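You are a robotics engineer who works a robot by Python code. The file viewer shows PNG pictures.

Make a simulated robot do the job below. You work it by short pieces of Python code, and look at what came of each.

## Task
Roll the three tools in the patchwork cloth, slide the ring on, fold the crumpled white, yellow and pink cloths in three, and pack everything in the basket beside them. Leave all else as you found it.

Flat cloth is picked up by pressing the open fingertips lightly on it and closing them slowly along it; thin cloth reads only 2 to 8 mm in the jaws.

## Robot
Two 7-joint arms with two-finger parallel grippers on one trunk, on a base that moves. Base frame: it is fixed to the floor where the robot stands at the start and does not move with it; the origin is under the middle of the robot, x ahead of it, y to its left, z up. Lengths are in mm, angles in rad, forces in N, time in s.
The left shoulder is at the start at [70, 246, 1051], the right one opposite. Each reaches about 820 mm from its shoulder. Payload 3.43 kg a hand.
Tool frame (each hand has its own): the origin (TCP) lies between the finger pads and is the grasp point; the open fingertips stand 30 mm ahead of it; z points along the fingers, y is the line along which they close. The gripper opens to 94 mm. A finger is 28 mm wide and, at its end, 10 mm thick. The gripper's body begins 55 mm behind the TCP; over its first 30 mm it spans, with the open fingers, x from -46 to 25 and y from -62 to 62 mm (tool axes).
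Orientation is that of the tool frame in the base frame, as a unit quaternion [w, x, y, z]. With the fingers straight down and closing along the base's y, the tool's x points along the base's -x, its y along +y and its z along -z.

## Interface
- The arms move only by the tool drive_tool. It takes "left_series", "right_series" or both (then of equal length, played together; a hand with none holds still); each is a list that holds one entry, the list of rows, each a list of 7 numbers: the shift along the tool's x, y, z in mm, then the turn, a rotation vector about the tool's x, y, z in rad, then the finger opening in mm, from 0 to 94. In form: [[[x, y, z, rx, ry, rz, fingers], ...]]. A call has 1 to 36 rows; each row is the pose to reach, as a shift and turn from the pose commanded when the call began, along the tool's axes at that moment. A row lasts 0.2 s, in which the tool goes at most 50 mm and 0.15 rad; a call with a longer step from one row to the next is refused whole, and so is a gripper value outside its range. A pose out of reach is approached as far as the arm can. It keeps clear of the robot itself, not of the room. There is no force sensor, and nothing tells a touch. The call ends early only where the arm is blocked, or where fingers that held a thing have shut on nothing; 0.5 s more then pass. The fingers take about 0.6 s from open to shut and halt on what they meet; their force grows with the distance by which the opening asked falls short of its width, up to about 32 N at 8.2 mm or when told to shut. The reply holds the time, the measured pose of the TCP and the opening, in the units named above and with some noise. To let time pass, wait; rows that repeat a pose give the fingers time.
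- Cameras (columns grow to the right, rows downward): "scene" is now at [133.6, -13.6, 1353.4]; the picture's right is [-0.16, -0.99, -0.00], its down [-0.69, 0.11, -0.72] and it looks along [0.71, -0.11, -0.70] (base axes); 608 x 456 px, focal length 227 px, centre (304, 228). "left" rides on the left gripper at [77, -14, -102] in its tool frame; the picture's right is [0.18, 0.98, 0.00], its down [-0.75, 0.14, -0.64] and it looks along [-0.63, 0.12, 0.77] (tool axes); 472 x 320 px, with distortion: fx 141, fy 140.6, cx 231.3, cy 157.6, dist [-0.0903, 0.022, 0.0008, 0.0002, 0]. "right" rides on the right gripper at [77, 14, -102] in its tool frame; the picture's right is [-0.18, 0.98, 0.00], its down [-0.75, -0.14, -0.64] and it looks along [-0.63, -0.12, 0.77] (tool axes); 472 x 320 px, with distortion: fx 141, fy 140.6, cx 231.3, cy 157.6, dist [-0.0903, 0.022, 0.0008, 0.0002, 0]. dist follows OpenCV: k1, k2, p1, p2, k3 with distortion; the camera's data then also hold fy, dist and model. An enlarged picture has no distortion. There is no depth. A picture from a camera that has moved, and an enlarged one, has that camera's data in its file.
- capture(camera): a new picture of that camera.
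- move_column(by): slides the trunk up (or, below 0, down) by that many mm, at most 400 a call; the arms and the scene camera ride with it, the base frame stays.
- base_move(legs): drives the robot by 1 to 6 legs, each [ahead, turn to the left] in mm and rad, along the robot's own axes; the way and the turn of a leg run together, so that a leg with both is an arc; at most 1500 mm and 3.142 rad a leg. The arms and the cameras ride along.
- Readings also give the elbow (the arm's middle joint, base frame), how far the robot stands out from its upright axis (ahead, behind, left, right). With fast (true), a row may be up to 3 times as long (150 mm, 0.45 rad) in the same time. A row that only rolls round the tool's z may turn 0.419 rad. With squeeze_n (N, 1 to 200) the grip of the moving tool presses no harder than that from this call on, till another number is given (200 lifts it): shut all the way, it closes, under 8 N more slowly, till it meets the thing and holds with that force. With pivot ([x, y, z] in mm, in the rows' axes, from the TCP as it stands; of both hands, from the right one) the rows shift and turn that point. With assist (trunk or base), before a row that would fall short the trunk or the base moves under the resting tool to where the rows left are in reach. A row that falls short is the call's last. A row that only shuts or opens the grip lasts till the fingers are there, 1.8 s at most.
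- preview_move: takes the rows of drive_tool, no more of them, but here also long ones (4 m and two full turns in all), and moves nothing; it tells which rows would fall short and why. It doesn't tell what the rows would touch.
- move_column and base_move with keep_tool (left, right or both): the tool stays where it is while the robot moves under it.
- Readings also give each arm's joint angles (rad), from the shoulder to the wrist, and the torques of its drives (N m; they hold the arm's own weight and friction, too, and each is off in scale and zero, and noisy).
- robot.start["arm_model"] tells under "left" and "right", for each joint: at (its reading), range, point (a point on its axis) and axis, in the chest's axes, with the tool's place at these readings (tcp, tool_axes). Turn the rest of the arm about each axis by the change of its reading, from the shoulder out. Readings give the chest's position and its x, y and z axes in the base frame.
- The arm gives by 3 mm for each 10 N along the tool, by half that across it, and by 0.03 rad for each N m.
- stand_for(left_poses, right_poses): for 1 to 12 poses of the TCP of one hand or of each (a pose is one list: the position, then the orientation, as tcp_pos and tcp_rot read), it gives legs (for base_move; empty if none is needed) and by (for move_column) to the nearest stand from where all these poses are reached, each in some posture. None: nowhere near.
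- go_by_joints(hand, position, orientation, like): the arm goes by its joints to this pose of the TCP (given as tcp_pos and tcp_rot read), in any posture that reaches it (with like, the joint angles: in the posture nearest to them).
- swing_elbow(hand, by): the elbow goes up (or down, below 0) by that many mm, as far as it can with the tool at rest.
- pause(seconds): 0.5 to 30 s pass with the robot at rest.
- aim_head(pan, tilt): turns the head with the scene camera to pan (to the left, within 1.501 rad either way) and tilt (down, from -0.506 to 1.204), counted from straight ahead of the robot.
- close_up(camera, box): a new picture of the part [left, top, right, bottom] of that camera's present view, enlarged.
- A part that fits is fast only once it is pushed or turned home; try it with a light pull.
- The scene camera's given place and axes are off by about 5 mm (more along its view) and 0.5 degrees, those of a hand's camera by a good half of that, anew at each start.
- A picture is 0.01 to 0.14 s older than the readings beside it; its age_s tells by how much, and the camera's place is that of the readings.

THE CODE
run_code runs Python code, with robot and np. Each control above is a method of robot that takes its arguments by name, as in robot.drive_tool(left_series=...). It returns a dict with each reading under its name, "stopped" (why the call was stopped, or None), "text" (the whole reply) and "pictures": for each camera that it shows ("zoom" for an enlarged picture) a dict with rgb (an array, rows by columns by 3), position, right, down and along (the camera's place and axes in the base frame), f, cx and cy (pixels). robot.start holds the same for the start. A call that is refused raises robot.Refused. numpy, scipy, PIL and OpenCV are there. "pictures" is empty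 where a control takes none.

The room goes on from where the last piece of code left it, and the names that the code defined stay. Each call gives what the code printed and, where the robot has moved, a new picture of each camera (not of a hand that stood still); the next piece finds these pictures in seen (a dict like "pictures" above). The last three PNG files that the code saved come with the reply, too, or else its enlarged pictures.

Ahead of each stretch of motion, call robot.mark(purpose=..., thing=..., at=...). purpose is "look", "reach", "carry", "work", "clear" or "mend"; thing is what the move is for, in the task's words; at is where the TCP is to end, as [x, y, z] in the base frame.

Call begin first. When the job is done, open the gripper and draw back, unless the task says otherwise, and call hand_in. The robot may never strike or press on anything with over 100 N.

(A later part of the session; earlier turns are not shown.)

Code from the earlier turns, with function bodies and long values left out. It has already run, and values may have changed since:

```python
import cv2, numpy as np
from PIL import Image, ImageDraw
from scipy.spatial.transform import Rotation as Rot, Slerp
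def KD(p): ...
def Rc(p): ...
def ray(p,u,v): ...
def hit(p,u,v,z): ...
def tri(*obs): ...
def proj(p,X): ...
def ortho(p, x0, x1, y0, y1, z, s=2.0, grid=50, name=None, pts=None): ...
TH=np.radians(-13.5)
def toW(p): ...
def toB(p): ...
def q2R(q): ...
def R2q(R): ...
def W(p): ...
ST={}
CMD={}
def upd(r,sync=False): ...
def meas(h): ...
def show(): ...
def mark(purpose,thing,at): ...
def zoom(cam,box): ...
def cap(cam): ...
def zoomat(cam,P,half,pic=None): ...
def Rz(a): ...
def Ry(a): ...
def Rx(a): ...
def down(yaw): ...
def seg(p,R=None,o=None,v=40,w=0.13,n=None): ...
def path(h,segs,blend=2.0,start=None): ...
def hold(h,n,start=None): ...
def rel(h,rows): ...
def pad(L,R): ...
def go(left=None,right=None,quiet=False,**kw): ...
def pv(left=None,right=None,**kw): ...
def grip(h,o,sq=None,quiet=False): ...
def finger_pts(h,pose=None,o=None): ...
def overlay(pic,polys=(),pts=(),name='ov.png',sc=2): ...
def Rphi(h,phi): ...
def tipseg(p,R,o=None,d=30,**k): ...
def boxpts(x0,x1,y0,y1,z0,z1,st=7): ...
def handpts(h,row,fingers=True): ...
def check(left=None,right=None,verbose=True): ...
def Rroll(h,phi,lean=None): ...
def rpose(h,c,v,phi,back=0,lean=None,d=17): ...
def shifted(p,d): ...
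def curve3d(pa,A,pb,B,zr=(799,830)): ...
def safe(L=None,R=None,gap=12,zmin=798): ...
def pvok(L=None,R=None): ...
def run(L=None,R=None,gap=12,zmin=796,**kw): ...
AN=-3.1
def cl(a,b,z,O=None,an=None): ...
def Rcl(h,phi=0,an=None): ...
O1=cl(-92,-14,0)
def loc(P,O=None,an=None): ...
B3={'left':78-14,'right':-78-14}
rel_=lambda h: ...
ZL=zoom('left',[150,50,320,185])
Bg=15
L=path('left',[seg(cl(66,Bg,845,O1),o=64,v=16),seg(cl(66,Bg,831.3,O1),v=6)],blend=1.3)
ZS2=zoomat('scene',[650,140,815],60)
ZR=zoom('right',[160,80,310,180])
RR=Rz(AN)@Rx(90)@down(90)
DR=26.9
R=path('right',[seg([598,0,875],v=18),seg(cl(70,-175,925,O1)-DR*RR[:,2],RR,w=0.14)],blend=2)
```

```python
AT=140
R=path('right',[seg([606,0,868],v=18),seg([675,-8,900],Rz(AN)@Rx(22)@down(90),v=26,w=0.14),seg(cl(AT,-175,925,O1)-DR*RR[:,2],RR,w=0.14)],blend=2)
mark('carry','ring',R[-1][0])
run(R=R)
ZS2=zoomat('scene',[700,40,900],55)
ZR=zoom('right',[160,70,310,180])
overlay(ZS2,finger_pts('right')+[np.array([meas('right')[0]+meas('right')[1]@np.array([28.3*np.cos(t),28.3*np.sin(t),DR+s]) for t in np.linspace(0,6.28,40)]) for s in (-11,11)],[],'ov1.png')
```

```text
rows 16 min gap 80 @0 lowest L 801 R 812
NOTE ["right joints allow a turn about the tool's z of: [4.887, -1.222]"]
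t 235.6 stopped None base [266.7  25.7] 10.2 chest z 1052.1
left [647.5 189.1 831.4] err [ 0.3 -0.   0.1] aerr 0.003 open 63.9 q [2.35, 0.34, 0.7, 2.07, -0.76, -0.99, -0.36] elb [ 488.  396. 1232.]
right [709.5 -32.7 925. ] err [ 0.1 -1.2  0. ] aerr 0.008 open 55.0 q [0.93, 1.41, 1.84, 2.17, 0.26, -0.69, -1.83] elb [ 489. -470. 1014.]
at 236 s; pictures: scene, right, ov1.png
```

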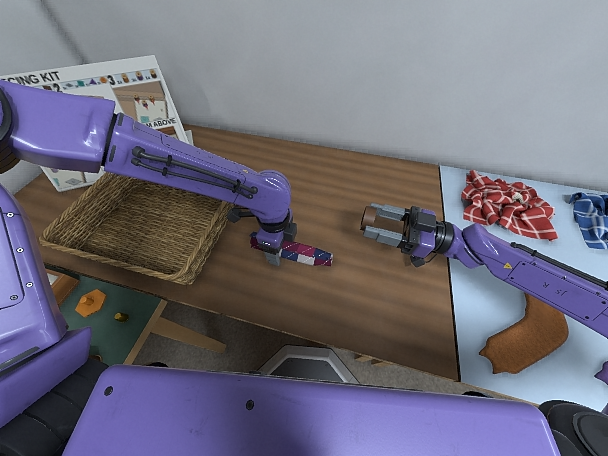

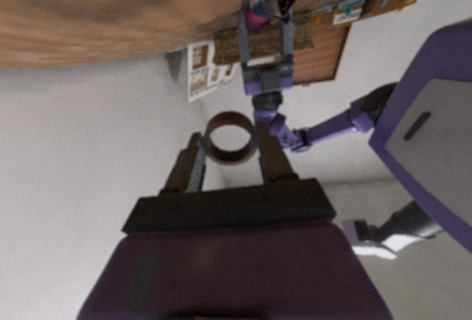

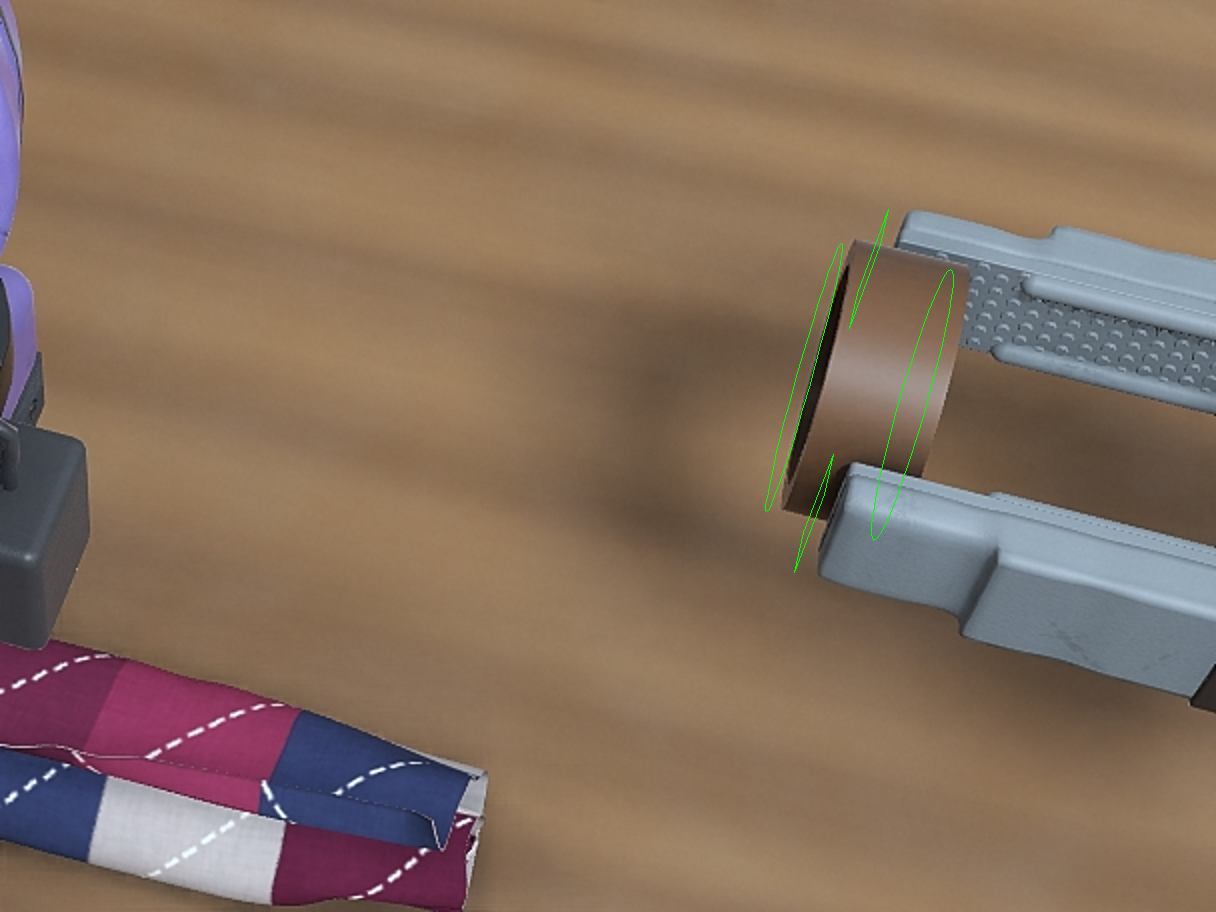

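```python
mark('reach','roll of patchwork cloth',cl(70,Bg,831.3,O1))
run(L=path('left',[seg(cl(70,Bg,831.2,O1),o=54,n=2)],blend=1),quiet=True,squeeze_n=8)
grip('left',12,sq=8)
ZS2=zoomat('scene',[650,150,815],55)
ZL=zoom('left',[170,20,320,190])
ZR=zoom('right',[215,0,315,70])
```

```text
rows 3 min gap 143 @2 lowest L 801 R 823
NOTE ["left joints allow a turn about the tool's z of: [3.142, -3.142]"]
NOTE ["left joints allow a turn about the tool's z of: [3.142, -3.142]"]
t 239.0 stopped None base [266.7  25.7] 10.2 chest z 1052.0
left [651.7 188.5 831. ] err [ 0.4 -0.3 -0.2] aerr 0.003 open 22.6 q [2.34, 0.33, 0.7, 2.06, -0.76, -0.99, -0.36] elb [ 490.  394. 1231.]
right [709.4 -32.4 925.1] err [-0.1 -0.9  0.1] aerr 0.008 open 55.0 q [0.93, 1.41, 1.84, 2.17, 0.26, -0.69, -1.83] elb [ 489. -470. 1014.]
at 239 s; pictures: scene, right, left, 401_zoom.png, 402_zoom.png, 403_zoom.png
```

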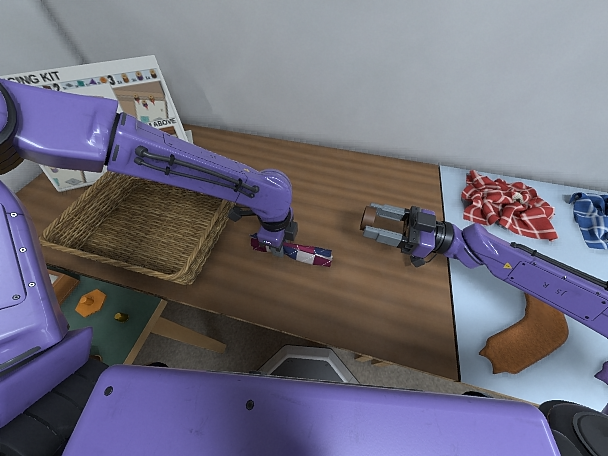

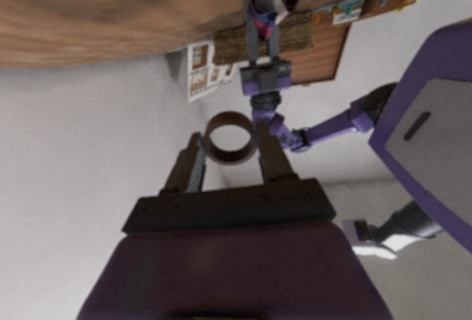

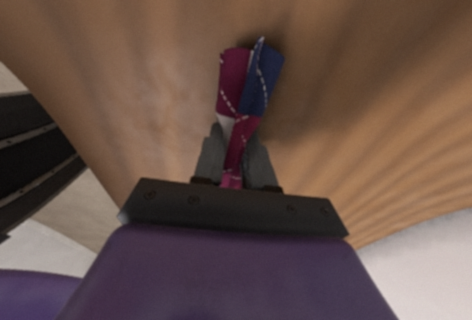

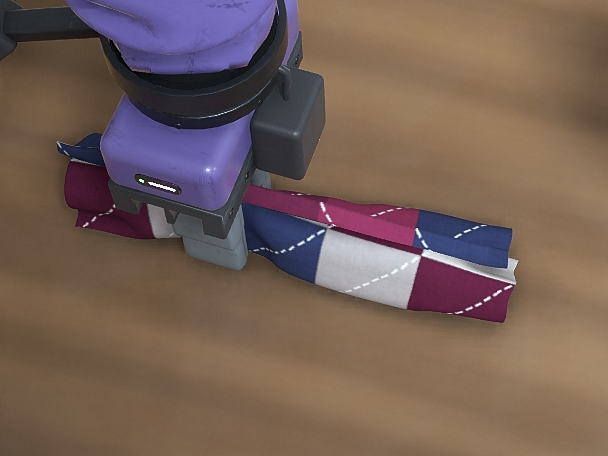

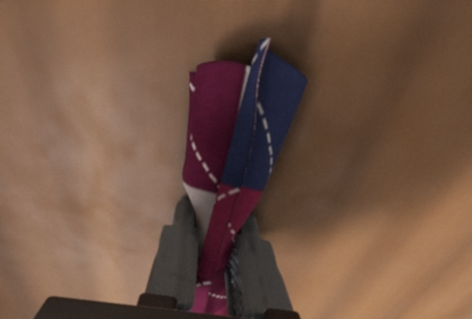

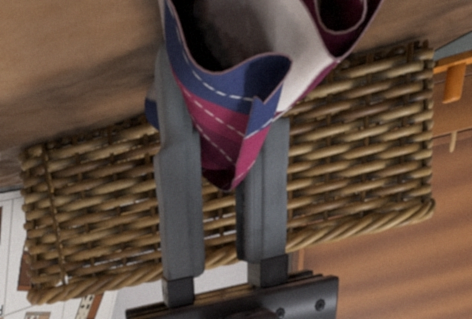

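```python
L=path('left',[seg(cl(74,Bg,870,O1),v=16),seg(cl(AT,Bg,940,O1),v=24)],blend=2)
mark('carry','roll of patchwork cloth',L[-1][0])
run(L=L)
ZS2=zoomat('scene',[715,90,920],60)
ZR=zoom('right',[170,50,300,160])
```

```text
rows 9 min gap 141 @3 lowest L 805 R 823
NOTE ["left joints allow a turn about the tool's z of: [3.665, -3.142]"]
t 241.4 stopped None base [266.7  25.7] 10.2 chest z 1051.7
left [720.6 185.1 939.7] err [-0.6  0.  -0.3] aerr 0.003 open 22.6 q [2.4, 0.32, 0.83, 1.74, -0.42, -1.37, -0.47] elb [ 479.  387. 1245.]
right [709.4 -32.4 925.1] err [-0.1 -0.9  0.1] aerr 0.006 open 55.0 q [0.93, 1.41, 1.84, 2.17, 0.26, -0.69, -1.83] elb [ 489. -470. 1014.]
at 241 s; pictures: scene, left, 408_zoom.png, 409_zoom.png
```

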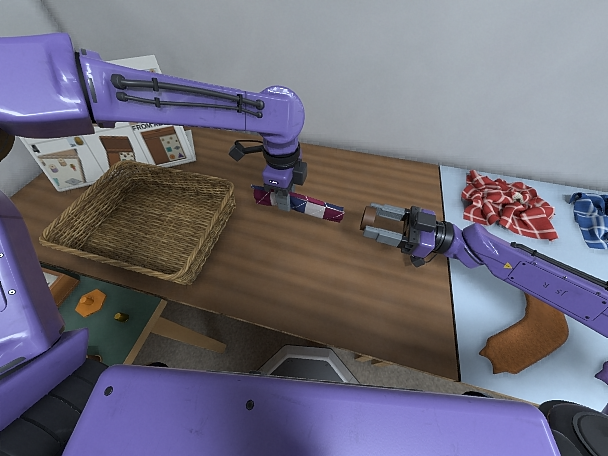

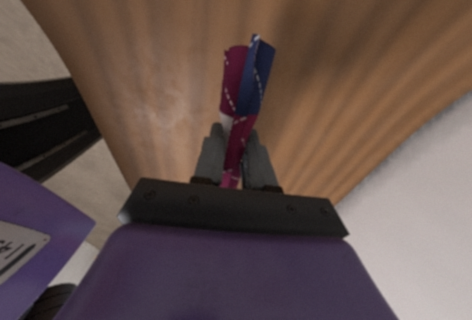

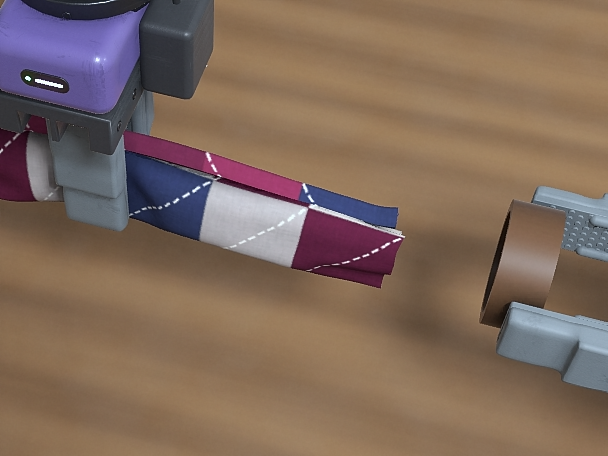

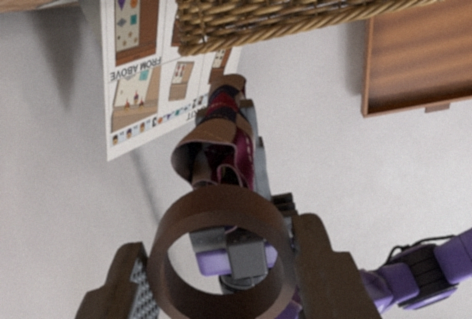

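```python
def hitb(p,u,v,b):
    o=loc(p['position']); d=Rz(-AN)@ray(p,u,v); return o+d*(b-o[1])/d[1]
ZR2=zoom('right',[205,80,255,125])
ZS3=zoom('scene',[320,195,380,240])
for a in [(172,160),(190,138),(230,147),(250,140),(253,165),(240,187),(195,185)]: print(a,hitb(ZR,*a,-124))
print('ring centre by right cam',hitb(ZR,222,185,-186), hitb(ZR,148,262,-186),hitb(ZR,296,262,-186))
```

```text
(172, 160) [ 161.6 -124.   900.7]
(190, 138) [ 151.1 -124.   893. ]
(230, 147) [ 134.2 -124.   900.1]
(250, 140) [ 124.9 -124.   898.8]
(253, 165) [ 125.1 -124.   909.9]
(240, 187) [ 132.8 -124.   919.2]
(195, 185) [ 154.  -124.   914.2]
ring centre by right cam [ 135.7 -186.   892.8] [ 167.8 -186.   915.9] [ 114.7 -186.   925.8]
at 241 s; pictures: 411_zoom.png, 412_zoom.png
```

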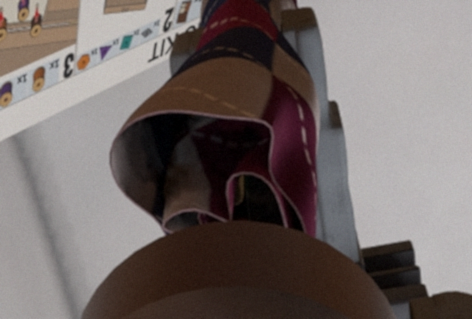

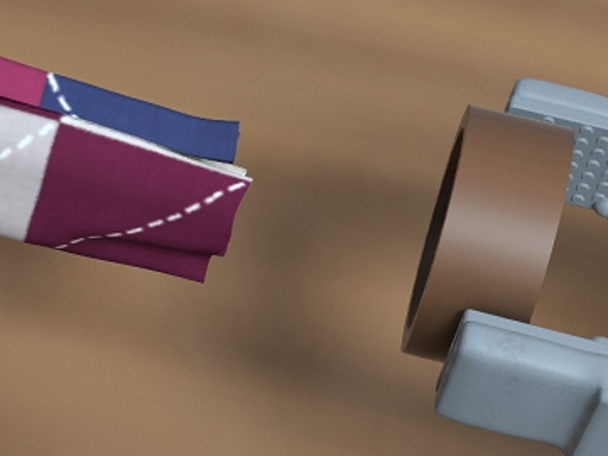

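```python
X,e=tri((ZS3,204,282),(ZR2,271,124)); print(loc(X),e)
bb=loc(X)[1]
for a in [(252,179),(240,121),(236,163),(224,254),(204,282),(233,215)]: print(a,hitb(ZS3,*a,bb))
for a in [(110,158),(140,118),(165,111),(220,115),(271,124),(270,170),(300,215),(303,232),(163,230),(130,200)]: print(a,hitb(ZR2,*a,bb))
p,Rm=meas('right'); print('ring c',loc(p+Rm@[0,0,DR]), 'scene sees ring front top/bottom',hitb(ZS3,470,104,-167),hitb(ZS3,402,352,-167))
```

```text
[ 131.1 -121.1  900.2] [0.8 0.8]
(252, 179) [ 313.4 -121.1  713.8]
(240, 121) [ 122.9 -121.1  967.8]
(236, 163) [ 151.4 -121.1  919.3]
(224, 254) [ 214.4 -121.1  800.4]
(204, 282) [ 127.  -121.1  904.5]
(233, 215) [ 212.3 -121.1  821.8]
(110, 158) [ 162.6 -121.1  901. ]
(140, 118) [ 155.2 -121.1  895.2]
(165, 111) [ 150.4 -121.1  894.8]
(220, 115) [ 140.7 -121.1  897.4]
(271, 124) [ 131.8 -121.1  900.6]
(270, 170) [ 133.4 -121.1  908.8]
(300, 215) [ 129.1 -121.1  918.4]
(303, 232) [ 129.  -121.1  921.9]
(163, 230) [ 156.2 -121.1  916.4]
(130, 200) [ 161.  -121.1  909.4]
ring c [ 140.1 -175.9  925. ] scene sees ring front top/bottom [ 157.3 -167.   950.7] [ 113.1 -167.   916.7]
at 241 s; pictures: none, as the robot has not moved
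```

```python
def ringseg(a,b,z,R=None,**k):
    R=RR if R is None else R
    return seg(cl(a,b,z,O1)-DR*R[:,2],R,**k)
R=path('right',[ringseg(145,-142,919,v=10)],blend=1.5)
mark('work','ring',R[-1][0])
run(R=R)
ZR2=zoom('right',[195,85,265,170])
ZS3=zoom('scene',[315,192,375,237])
```

```text
rows 5 min gap 130 @4 lowest L 910 R 817
NOTE ["right joints allow a turn about the tool's z of: [5.411, -1.571]"]
t 242.8 stopped None base [266.7  25.7] 10.2 chest z 1052.4
left [721.  184.9 940. ] err [-0.2 -0.2  0. ] aerr 0.003 open 22.6 q [2.4, 0.32, 0.83, 1.74, -0.42, -1.37, -0.47] elb [ 480.  388. 1246.]
right [716.4   0.5 919. ] err [ 0.1 -0.7  0. ] aerr 0.006 open 55.0 q [0.88, 1.29, 1.89, 2.14, 0.15, -0.6, -1.8] elb [ 512. -455.  992.]
at 243 s; pictures: scene, right, 415_zoom.png, 416_zoom.png
```

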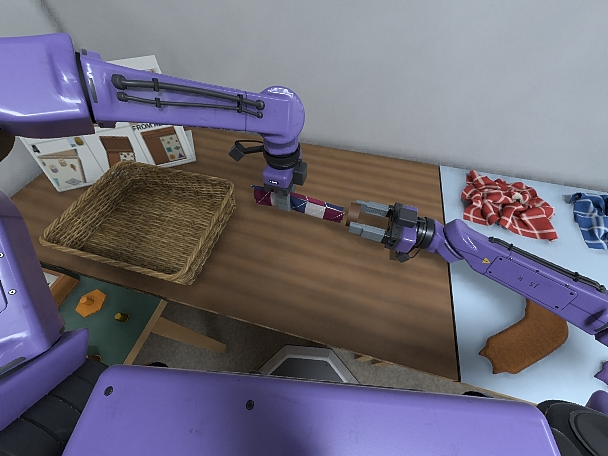

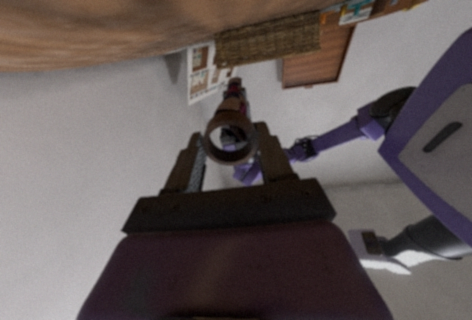

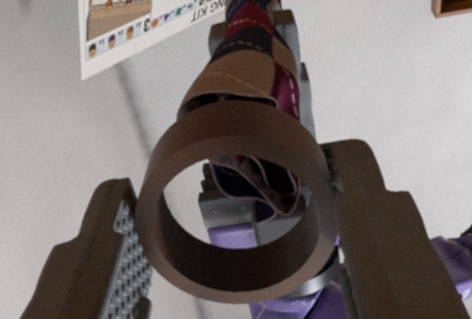

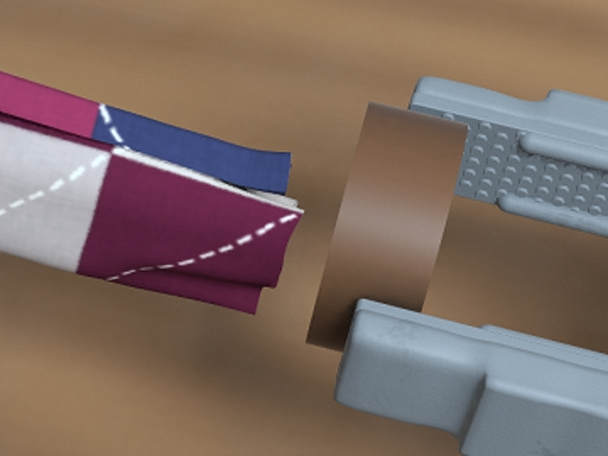

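```python
from scipy.optimize import least_squares
def fitc(P):
    f=lambda x:np.hypot(P[:,0]-x[0],P[:,1]-x[1])-x[2]
    return least_squares(f,[P[:,0].mean(),P[:,1].mean(),23]).x
p,Rm=meas('right'); rc_=loc(p+Rm@[0,0,DR]); print('ring model',rc_)
back=np.array([hitb(ZR2,*a,rc_[1]-11-1)[[0,2]] for a in [(160,205),(175,165),(230,147),(290,160),(319,210),(305,262),(245,290),(185,270)]])
print('ring back inner circle',fitc(back))
N=np.array([hitb(ZR2,*a,-121.5)[[0,2]] for a in [(178,112),(195,95),(220,93),(250,98),(275,103),(299,180),(297,205),(280,215),(272,221),(255,222),(240,199),(225,194),(214,178),(211,160)]]); print(N)
(cx,cz),rad=cv2.minEnclosingCircle(np.r_[N,[[162.6,901]]].astype(np.float32)); print(cx,cz,rad)
```

```text
ring model [ 145.3 -142.6  918.9]
ring back inner circle [146.9 920.   23.1]
[[161.7 898.8]
 [155.4 894.7]
 [148.1 895.5]
 [139.7 898.6]
 [132.6 901.4]
 [128.6 928.5]
 [130.4 938. ]
 [136.7 941. ]
 [139.8 943. ]
 [145.7 942.3]
 [149.1 932.1]
 [153.7 929.3]
 [156.  922.6]
 [155.5 916.1]]
146.68441772460938 918.5258178710938 25.402198791503906
at 243 s; pictures: none, as the robot has not moved
```

```python
dloc=np.array([0.47,0,-0.883]); dW=Rz(AN)@dloc; bW=Rz(AN)@np.array([0,1.,0])
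def ringP(off,b,tilt,cz=(145.1,967.4),**k):
    ax=np.cross(bW,-dW); R=Rot.from_rotvec(ax*np.radians(tilt)).as_matrix()@RR
    dd=Rot.from_rotvec(ax*np.radians(tilt)).apply(dW)
    P=cl(cz[0],b,cz[1],O1)+dW*(23+off)
    c=P-23*dd-11*R[:,2]
    return seg(c-DR*R[:,2],R,**k)
L=path('left',[seg(cl(AT,Bg,990,O1),n=5)],blend=1.5)
R=path('right',[ringP(5,-129,24,n=6),ringP(5,-111,24,v=7),ringP(-6,-110,24,v=5)],blend=1.3)
mark('work','ring',R[-1][0])
run(L,R)
ZR2=zoom('right',[195,85,265,170])
ZS3=zoomat('scene',cl(145,-120,967,O1),32)
```

```text
rows 13 min gap 121 @12 lowest L 913 R 805
NOTE ["left joints allow a turn about the tool's z of: [3.665, -3.316]", "right joints allow a turn about the tool's z of: [5.236, -1.396]"]
t 245.8 stopped None base [266.7  25.7] 10.2 chest z 1052.3
left [721.3 184.9 990. ] err [ 0.1 -0.2  0. ] aerr 0.003 open 22.6 q [2.48, 0.33, 0.85, 1.69, -0.29, -1.5, -0.47] elb [ 464.  385. 1261.]
right [722.5  15.6 956.5] err [ 0.  -0.2 -0.8] aerr 0.007 open 55.0 q [0.8, 1.07, 1.98, 1.92, 0.48, -1.03, -1.87] elb [ 543. -419.  948.]
at 246 s; pictures: scene, right, left, 420_zoom.png, 422_zoom.png
```

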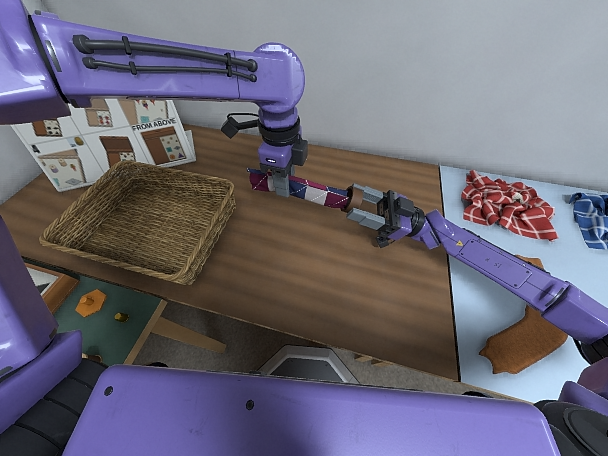

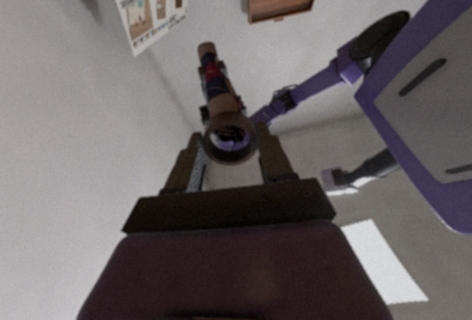

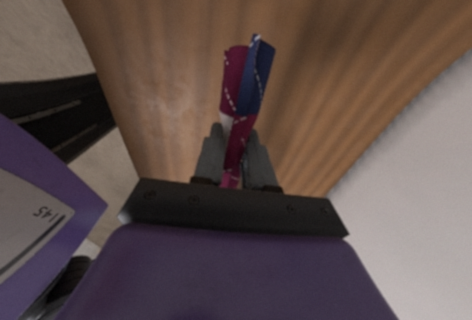

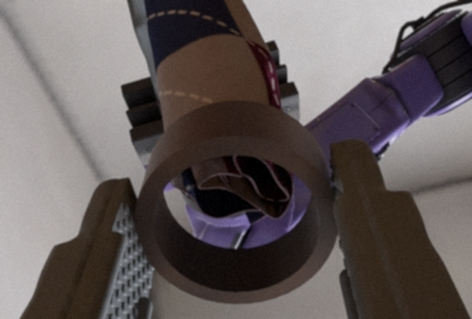

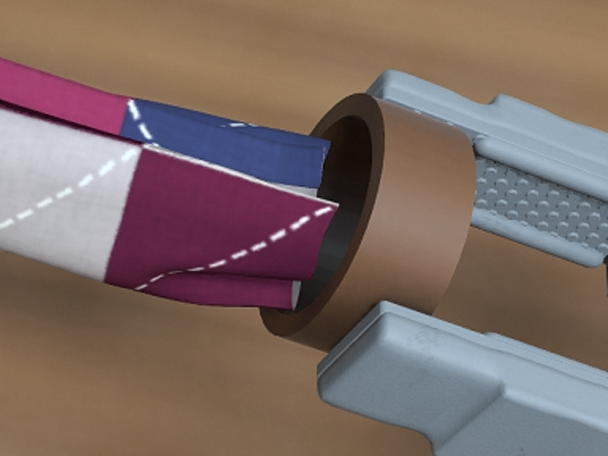

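```python
X,e=tri((ZS3,338,203),(ZR2,275,219)); print('fin',loc(X),e)
X,e=tri((ZS3,330,142),(ZR2,200,213)); print('flap',loc(X),e)
cen=np.array([145.1,967.4])+(-6)*dloc[[0,2]]+[1.6,1.1]; print('centre when straight (cam coords)',cen)
for a in [(183,172),(185,195),(200,213),(220,216),(245,211),(275,219),(292,200),(291,178)]:
    for b in (-119,-122):
        P=hitb(ZR2,*a,b)[[0,2]]; print(a,b,P,round(np.linalg.norm(P-cen),1),end=' | ')
    print()
```

```text
fin [ 136.6 -126.2  985.8] [0.5 0.5]
flap [ 159.7 -120.4  979.3] [0.2 0.2]
centre when straight (cam coords) [143.9 973.8]
(183, 172) -119 [160.5 960.5] 21.3 | (183, 172) -122 [160.3 957.2] 23.4 | 
(185, 195) -119 [162.4 970.6] 18.8 | (185, 195) -122 [162.1 967. ] 19.4 | 
(200, 213) -119 [159.9 981.5] 17.7 | (200, 213) -122 [159.7 977.5] 16.2 | 
(220, 216) -119 [153.9 986.1] 15.9 | (220, 216) -122 [153.9 982.1] 13.0 | 
(245, 211) -119 [145.4 987.4] 13.7 | (245, 211) -122 [145.6 983.3] 9.7 | 
(275, 219) -119 [135.6 997. ] 24.6 | (275, 219) -122 [136.2 992.7] 20.4 | 
(292, 200) -119 [128.9 989. ] 21.3 | (292, 200) -122 [129.6 984.9] 18.0 | 
(291, 178) -119 [128.6 977.4] 15.7 | (291, 178) -122 [129.4 973.6] 14.5 |
at 246 s; pictures: none, as the robot has not moved
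```

```python
R=path('right',[ringP(-5,-102,0,w=0.1),ringseg(143,-90,971,v=9)],blend=1.5)
mark('work','ring',R[-1][0])
run(R=R)
ZR2=zoom('right',[185,85,275,185])
ZS3=zoomat('scene',cl(145,-70,970,O1),45)
```

```text
rows 9 min gap 86 @8 lowest L 960 R 818
NOTE ["right joints allow a turn about the tool's z of: [5.411, -2.094]"]
t 247.9 stopped None base [266.7  25.7] 10.2 chest z 1052.3
left [721.3 184.9 990.1] err [ 0.1 -0.2  0.1] aerr 0.003 open 22.6 q [2.48, 0.33, 0.85, 1.69, -0.29, -1.5, -0.47] elb [ 464.  385. 1261.]
right [717.3  52.5 971.1] err [ 0.2 -0.7  0.1] aerr 0.002 open 55.0 q [1.13, 1.17, 1.78, 2.17, 0.03, -0.41, -1.65] elb [ 549. -433.  999.]
at 248 s; pictures: scene, right, 426_zoom.png, 428_zoom.png
```

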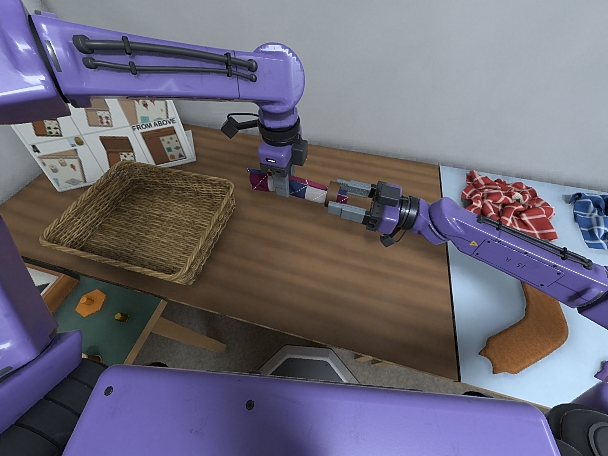

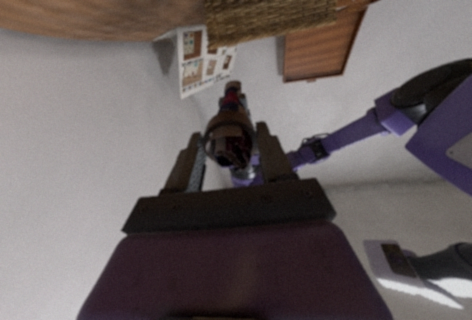

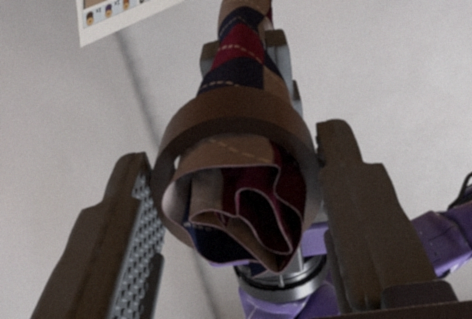

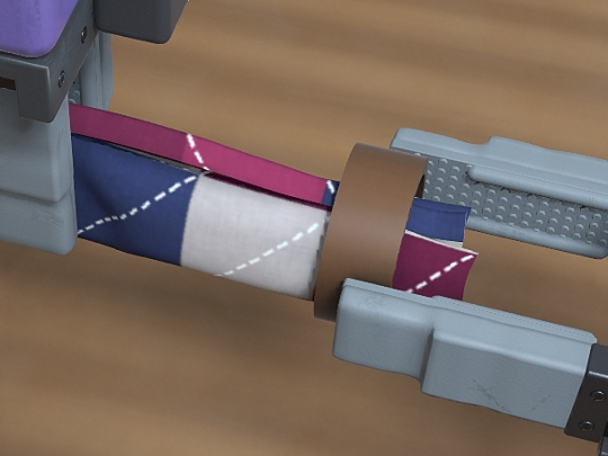

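```python
R=path('right',[ringseg(141.5,-42,976,v=10)],blend=1.5)
mark('work','ring',R[-1][0])
run(R=R)
ZR2=zoom('right',[185,85,275,185])
ZS3=zoomat('scene',cl(145,-30,970,O1),62)
```

```text
rows 7 min gap 38 @6 lowest L 960 R 869
NOTE ["right joints allow a turn about the tool's z of: [5.585, -2.443]"]
t 249.7 stopped None base [266.7  25.7] 10.2 chest z 1052.3
left [721.2 185.  990.1] err [ 0.1 -0.1  0.1] aerr 0.003 open 22.6 q [2.48, 0.33, 0.85, 1.69, -0.29, -1.5, -0.47] elb [ 464.  385. 1261.]
right [718.3 101.2 976.2] err [ 0.2 -0.1  0.2] aerr 0.003 open 55.0 q [1.21, 1.01, 1.72, 2.12, -0.04, -0.28, -1.63] elb [ 583. -400.  994.]
at 250 s; pictures: scene, right, 432_zoom.png, 434_zoom.png
```

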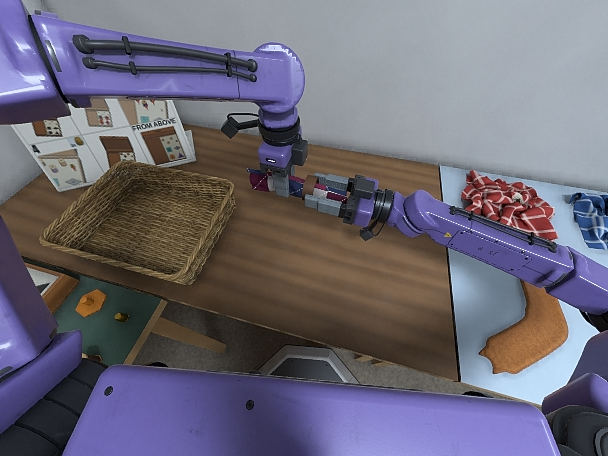

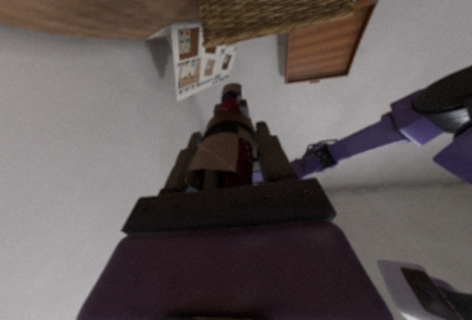

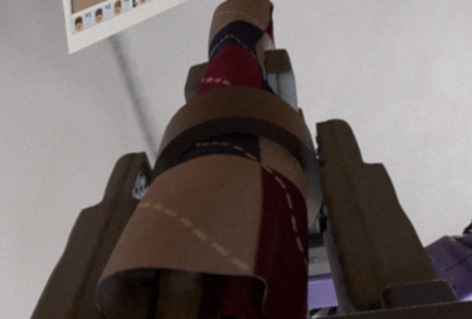

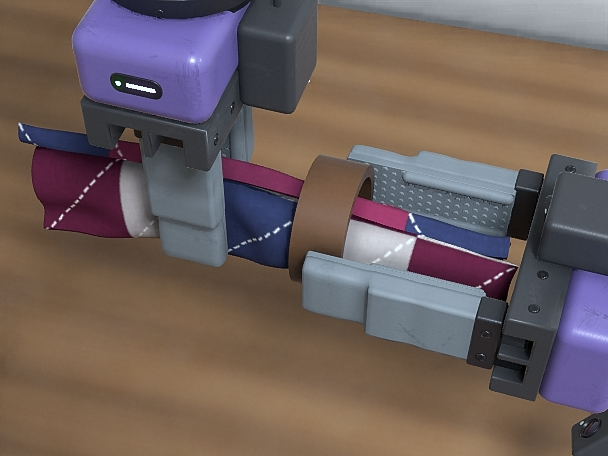

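```python
R=path('right',[seg(None,o=62,n=2),ringseg(141.5,-61,975,v=10),seg(None,o=46,n=2),seg(None,n=1),ringseg(141.5,-37,975,v=7)],blend=1.2)
mark('work','ring',R[-1][0])
run(R=R,quiet=True)
R=path('right',[ringseg(141.5,-60,975,o=66,v=12),ringseg(141.5,-175,977,o=70,v=28)],blend=1.5)
mark('clear','ring',R[-1][0])
run(R=R)
ZR2=zoom('right',[195,70,265,150])
ZS3=zoomat('scene',cl(145,-13,970,O1),62)
ZL=zoom('left',[190,15,300,125])
```

```text
rows 12 min gap 33 @11 lowest L 960 R 873
NOTE ["right joints allow a turn about the tool's z of: [5.585, -2.269]", 'stopped in row 5 (left hand): the held thing left the tool; the commanded pose is now the measured one']
t 251.2 stopped stopped in row 5 (left hand): the held thing left the tool; the commanded pose is now the measured one base [266.7  25.7] 10.2 chest z 1052.3
left [720.9 184.6 990. ] err [-0.3 -0.5  0. ] aerr 0.002 open 12.4 q [2.48, 0.33, 0.85, 1.7, -0.3, -1.49, -0.47] elb [ 464.  386. 1261.]
right [716.8  82.5 974.5] err [0. 0. 0.] aerr 0.000 open 60.1 q [1.18, 1.07, 1.75, 2.14, -0.02, -0.32, -1.64] elb [ 571. -413.  995.]
Traceback (most recent call last):
  File "code98", line 4, in <module>
    run(R=R,quiet=True)
    ~~~^^^^^^^^^^^^^^^^
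  File "code62", line 13, in run
    safe(L,R,gap,zmin); pvok(L,R); return go(left=L,right=R,**kw)
                                          ~~^^^^^^^^^^^^^^^^^^^^^
RuntimeError: stopped: stopped in row 5 (left hand): the held thing left the tool; the commanded pose is now the measured one
at 251 s; pictures: scene, right, left
```

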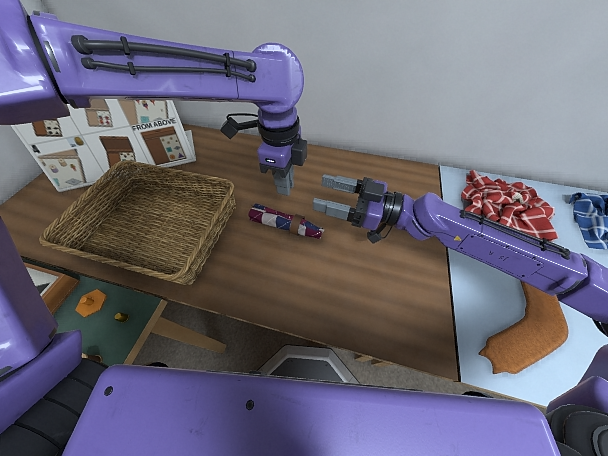

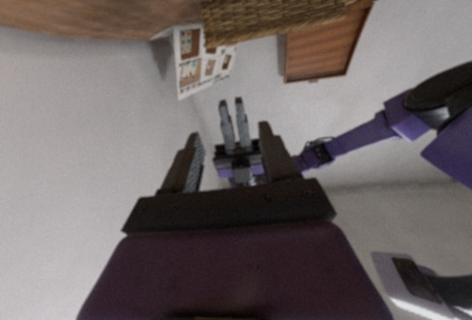

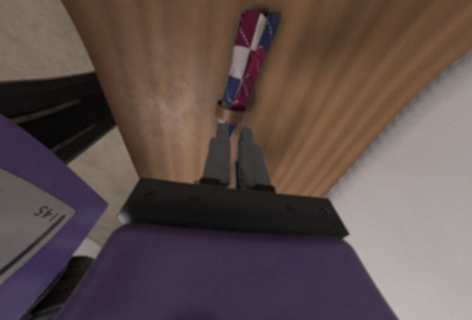

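```python
ZS3=zoom('scene',[238,183,338,258])
ZL=zoom('left',[195,0,315,140])
```

```text
at 251 s; pictures: 439_zoom.png, 440_zoom.png
```

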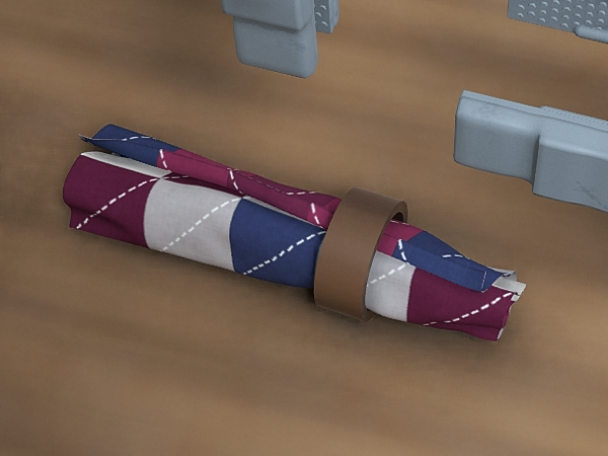

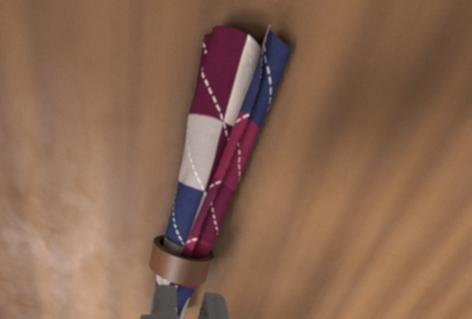

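```python
ZS4=zoom('scene',[300,216,340,246])
for n,a,z in [('left end',(72,190),815),('right end',(512,305),815),('ring top',(358,245),850),('ring top far',(380,192),840),('ring near',(338,315),815)]: print(n,hit(ZS3,*a,z),loc(hit(ZS3,*a,z)))
print(tri((ZS3,81,137),(ZL,270,25)),tri((ZS3,165,176),(ZL,224,122)),tri((ZS3,240,197),(ZL,206,190)))
```

```text
left end [730.1 306.8 815. ] [142.3 137.  815. ]
right end [720.1  90.6 815. ] [144.  -79.4 815. ]
ring top [710.7 159.  850. ] [131.  -11.7 850. ]
ring top far [748.1 159.5 840. ] [168.3  -9.1 840. ]
ring near [695.  164.8 815. ] [115.   -6.7 815. ]
(array([760.6, 314. , 816.5]), array([0.2, 0.2])) (array([741.4, 262.7, 826.1]), array([0.4, 0.4])) (array([734.6, 221.1, 833.6]), array([1.2, 1.2]))
at 251 s; pictures: 441_zoom.png
```

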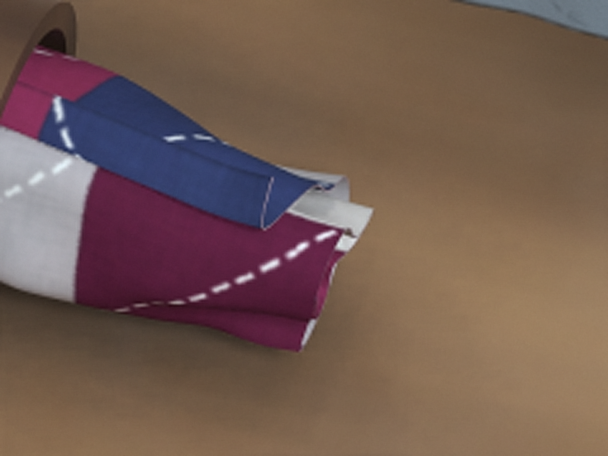

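```python
CMD['left'][2]=12
RE=Rz(-3)@Rx(35)@down(90)
R=path('right',[seg([716,20,960],o=60,v=25),tipseg([720,75,865],RE,60,v=25,w=0.14)],blend=1.5)
L=hold('left',4)+path('left',[seg([728,163,900],Rcl('left'),74,v=16)],blend=1.5)
mark('reach','ring',L[-1][0])
run(L,R)
ZS3=zoom('scene',[238,183,338,258])
ZL=zoom('left',[170,60,310,180]);ZR=zoom('right',[170,70,300,180])
```

```text
rows 12 min gap 57 @11 lowest L 870 R 857
NOTE ["left joints allow a turn about the tool's z of: [3.491, -2.618]", "right joints allow a turn about the tool's z of: [4.712, -3.142]"]
t 254.1 stopped None base [266.7  25.7] 10.2 chest z 1053.1
left [728.2 162.9 900.1] err [ 0.2 -0.1  0.1] aerr 0.003 open 74.0 q [2.32, 0.23, 0.8, 1.71, -0.46, -1.26, -0.48] elb [ 502.  364. 1234.]
right [719.7  57.8 889.4] err [ 0.6 -0.  -0.2] aerr 0.003 open 61.0 q [2.1, 0.78, 0.98, 2.08, -0.95, -0.74, -0.12] elb [ 608. -351. 1152.]
at 254 s; pictures: scene, right, left, 444_zoom.png, 445_zoom.png, 446_zoom.png
```

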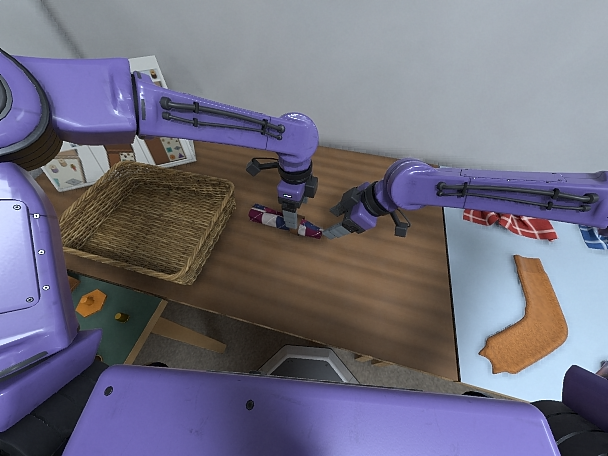

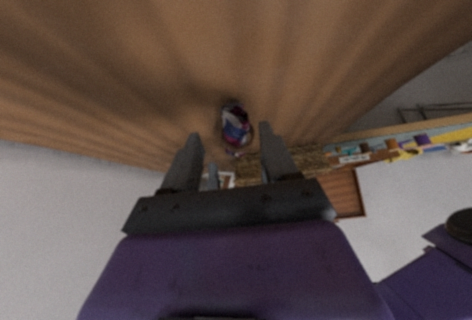

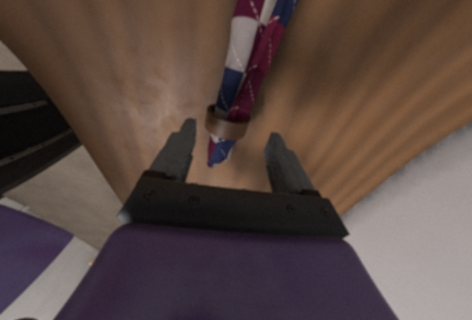

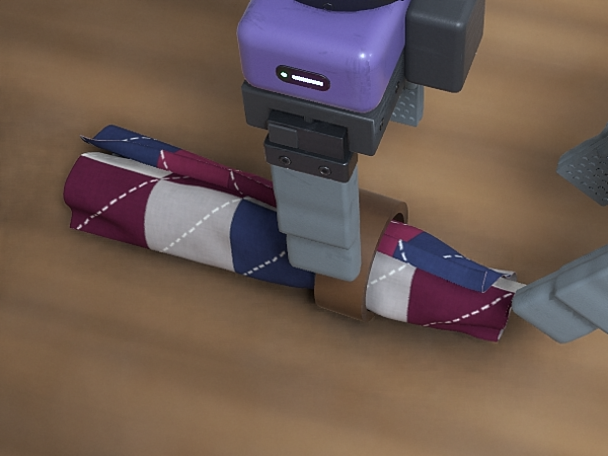

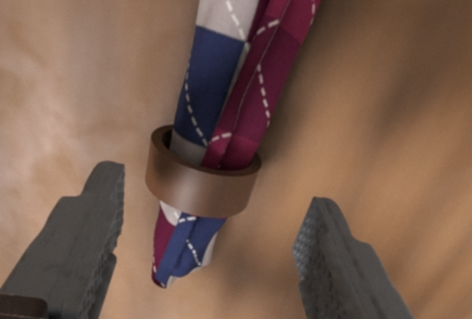

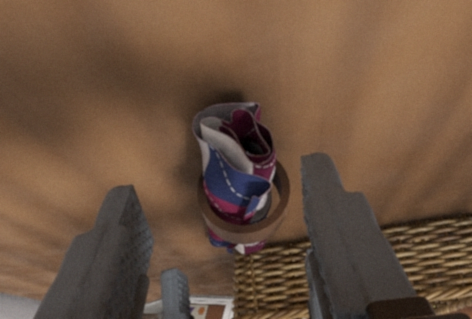

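```python
print(hit(ZL,151,148,828),hit(ZL,262,160,828),hit(ZR,194,190,828),hit(ZR,290,190,828),hit(ZR,192,123,808),hit(ZR,275,160,820),hit(ZR,258,103,801))
print(tri((ZS3,526,285),(ZR,246,178)))
L=path('left',[seg([727,161,860],o=72,v=16),seg([727,161,846],v=8)],blend=1.3)
R=path('right',[tipseg([722,88,832],RE,56,v=16),tipseg([722,98,813],RE,v=8)],blend=1.3)
mark('reach','ring',L[-1][0])
run(L,R)
ZS3=zoom('scene',[238,183,338,258])
ZL=zoom('left',[170,60,310,180]);ZR=zoom('right',[170,70,300,180])
```

```text
[696.1 167.  828. ] [753.4 168.2 828. ] [749.8 141.3 828. ] [694.5 166.6 828. ] [739.  106.3 808. ] [700.6 139.5 820. ] [704.5 111.8 801. ]
(array([710.9,  85.1, 852.8]), array([2.9, 2.9]))
rows 7 min gap 32 @6 lowest L 816 R 805
NOTE ["left joints allow a turn about the tool's z of: [3.491, -2.443]", "right joints allow a turn about the tool's z of: [4.887, -3.142]"]
t 255.9 stopped None base [266.7  25.7] 10.2 chest z 1052.0
left [727.1 160.6 845.9] err [ 0.1 -0.4 -0.1] aerr 0.003 open 74.0 q [2.23, 0.2, 0.76, 1.72, -0.57, -1.13, -0.48] elb [ 521.  358. 1211.]
right [721.3  80.8 837.8] err [ 0.2 -0.   0.2] aerr 0.005 open 56.9 q [2.01, 0.65, 0.92, 2.01, -1.08, -0.58, -0.1] elb [ 631. -318. 1140.]
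at 256 s; pictures: scene, right, left, 450_zoom.png, 451_zoom.png, 452_zoom.png
```

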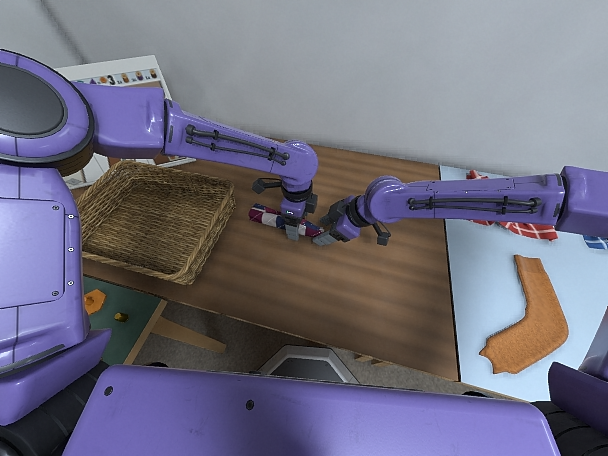

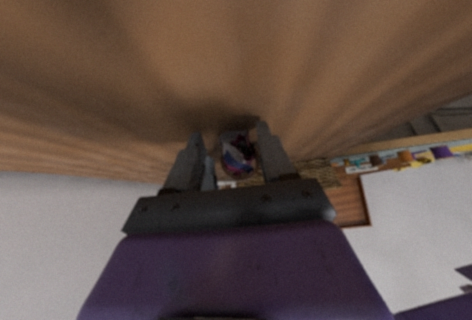

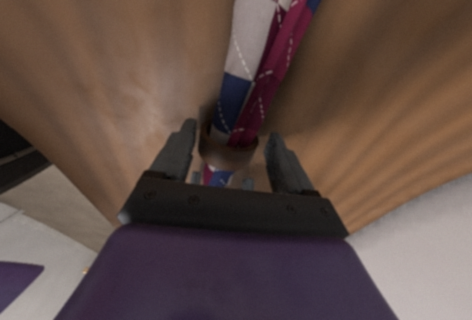

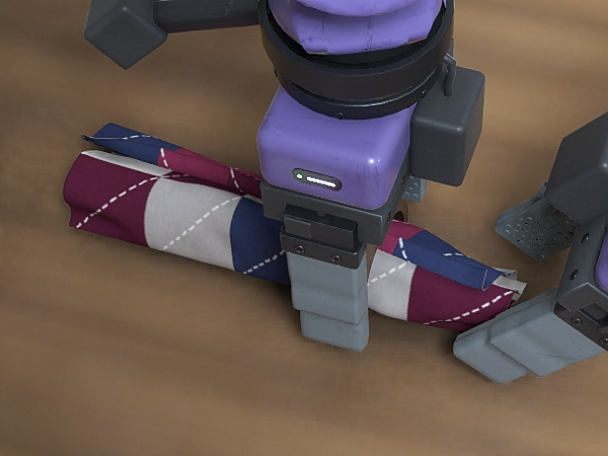

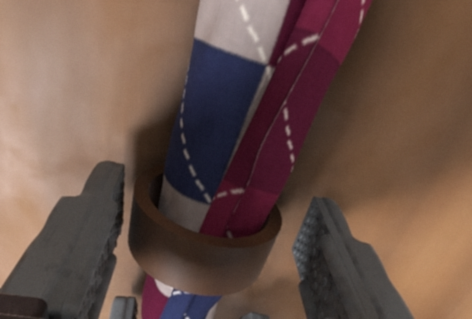

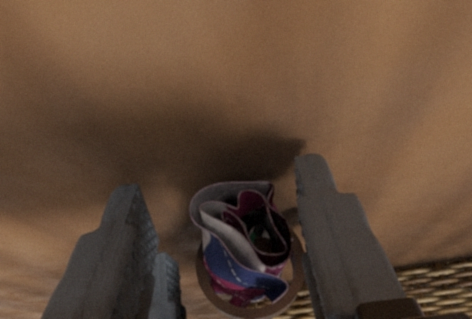

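```python
mark('work','ring',[728,199,848])
run(path('left',[seg([725,160,846],o=58,n=2)],blend=1),path('right',[tipseg([718,97,813],RE,36,n=2)],blend=1),quiet=True,squeeze_n=10)
grip('both',0)
assert 52<ST['left_opening']<60
run(L=path('left',[seg([725.5,164,848.5],v=4),seg([729,198,848.5],v=9),seg([729,198.5,846.3],v=4)],blend=1.3))
ZS3=zoom('scene',[238,183,338,258])
ZL=zoom('left',[170,0,330,180])
```

```text
rows 3 min gap 32 @0 lowest L 816 R 805
NOTE ["left joints allow a turn about the tool's z of: [3.491, -2.443]", "right joints allow a turn about the tool's z of: [4.887, -3.142]"]
NOTE ["left joints allow a turn about the tool's z of: [3.491, -2.443]", "right joints allow a turn about the tool's z of: [4.887, -3.142]"]
t 260.4 stopped None base [266.7  25.7] 10.2 chest z 1052.0
left [725.5 159.3 846.1] err [ 0.5 -0.7  0.1] aerr 0.000 open 54.6 q [2.24, 0.19, 0.76, 1.73, -0.57, -1.12, -0.47] elb [ 520.  358. 1213.]
right [717.2  80.1 837.5] err [ 0.1  0.3 -0.1] aerr 0.004 open 6.0 q [2.03, 0.65, 0.91, 2.03, -1.1, -0.56, -0.09] elb [ 629. -318. 1143.]
rows 7 min gap 34 @0 lowest L 816 R 805
NOTE ["left joints allow a turn about the tool's z of: [3.491, -2.967]"]
t 262.6 stopped None base [266.7  25.7] 10.2 chest z 1052.0
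left [728.8 198.  846.1] err [-0.2 -0.5 -0.2] aerr 0.000 open 54.6 q [2.25, 0.28, 0.72, 1.75, -0.6, -1.13, -0.54] elb [ 511.  383. 1213.]
right [717.2  80.1 837.4] err [ 0.1  0.3 -0.2] aerr 0.004 open 6.0 q [2.03, 0.65, 0.91, 2.03, -1.1, -0.56, -0.09] elb [ 629. -318. 1143.]
at 263 s; pictures: scene, right, left, 459_zoom.png, 460_zoom.png
```

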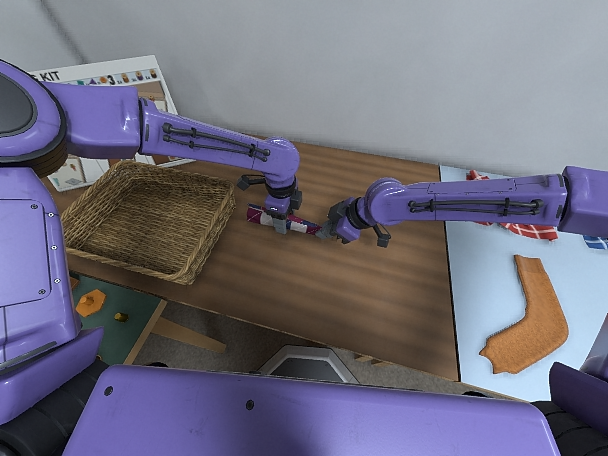

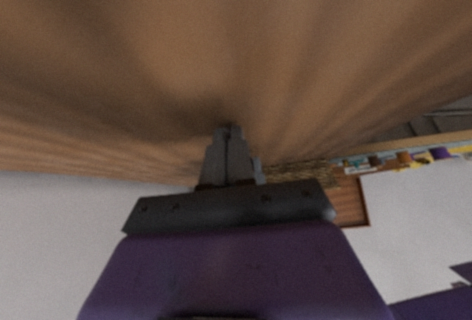

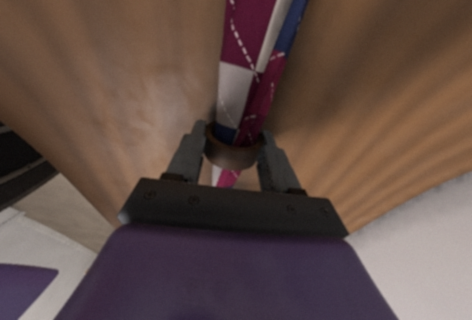

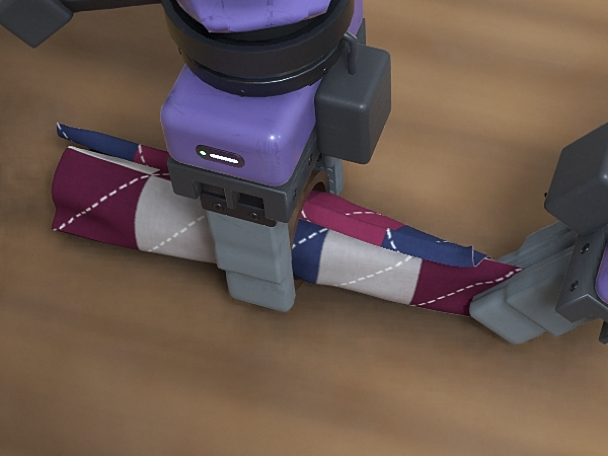

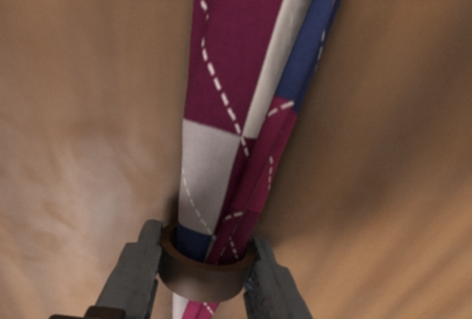

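```python
def bpose():
    b=ST['robot x, y, heading']; return toW([b[0],b[1],0]),np.degrees(b[2]-TH)
def body(x,y,z):
    p,a=bpose(); return p+Rz(a)@np.array([x,y,z],float)
hd=bpose()[1]
L=path('left',[seg(None,o=76,n=2),seg(None,n=1),seg([729,198,905],v=20),seg(body(420,200,1000),down(hd-90),50,v=35)],blend=1.5)
R=path('right',[seg(None,o=40,n=2),seg(None,n=1),seg(CMD['right'][0]+[0,-35,35],v=18),seg(body(420,-200,1000),down(hd+90),50,v=35)],blend=1.5)
mark('clear','roll of patchwork cloth',L[-1][0])
run(L,R)
ZS3=zoom('scene',[238,183,338,258])
import glob
f=sorted(glob.glob('pics/*'))[:14]; print(f)
im=Image.open([x for x in f if 'scene' in x][-1]); print(im.info)
```

```text
rows 13 min gap 71 @0 lowest L 816 R 805
NOTE ["left joints allow a turn about the tool's z of: [3.84, -3.665]", "right joints allow a turn about the tool's z of: [3.665, -3.84]"]
t 267.6 stopped None base [266.7  25.7] 10.2 chest z 1052.9
left [643.7 296.9 999.1] err [-0.8 -0.2 -0.9] aerr 0.008 open 51.4 q [2.78, 0.7, 0.61, 2.04, -0.36, -1.52, -0.33] elb [ 364.  469. 1262.]
right [ 715.4  -96.4 1000.5] err [-0.2  0.2  0.5] aerr 0.003 open 51.0 q [2.57, 0.85, 0.87, 2.03, -0.44, -1.74, -0.13] elb [ 540. -381. 1217.]
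['pics/000_left.json', 'pics/000_left.png', 'pics/000_right.json', 'pics/000_right.png', 'pics/000_scene.json', 'pics/000_scene.png', 'pics/001_left.json', 'pics/001_left.png', 'pics/001_right.json', 'pics/001_right.png', 'pics/001_scene.json', 'pics/001_scene.png', 'pics/002_zoom.json', 'pics/002_zoom.png']
{}
at 268 s; pictures: scene, right, left, 464_zoom.png
```

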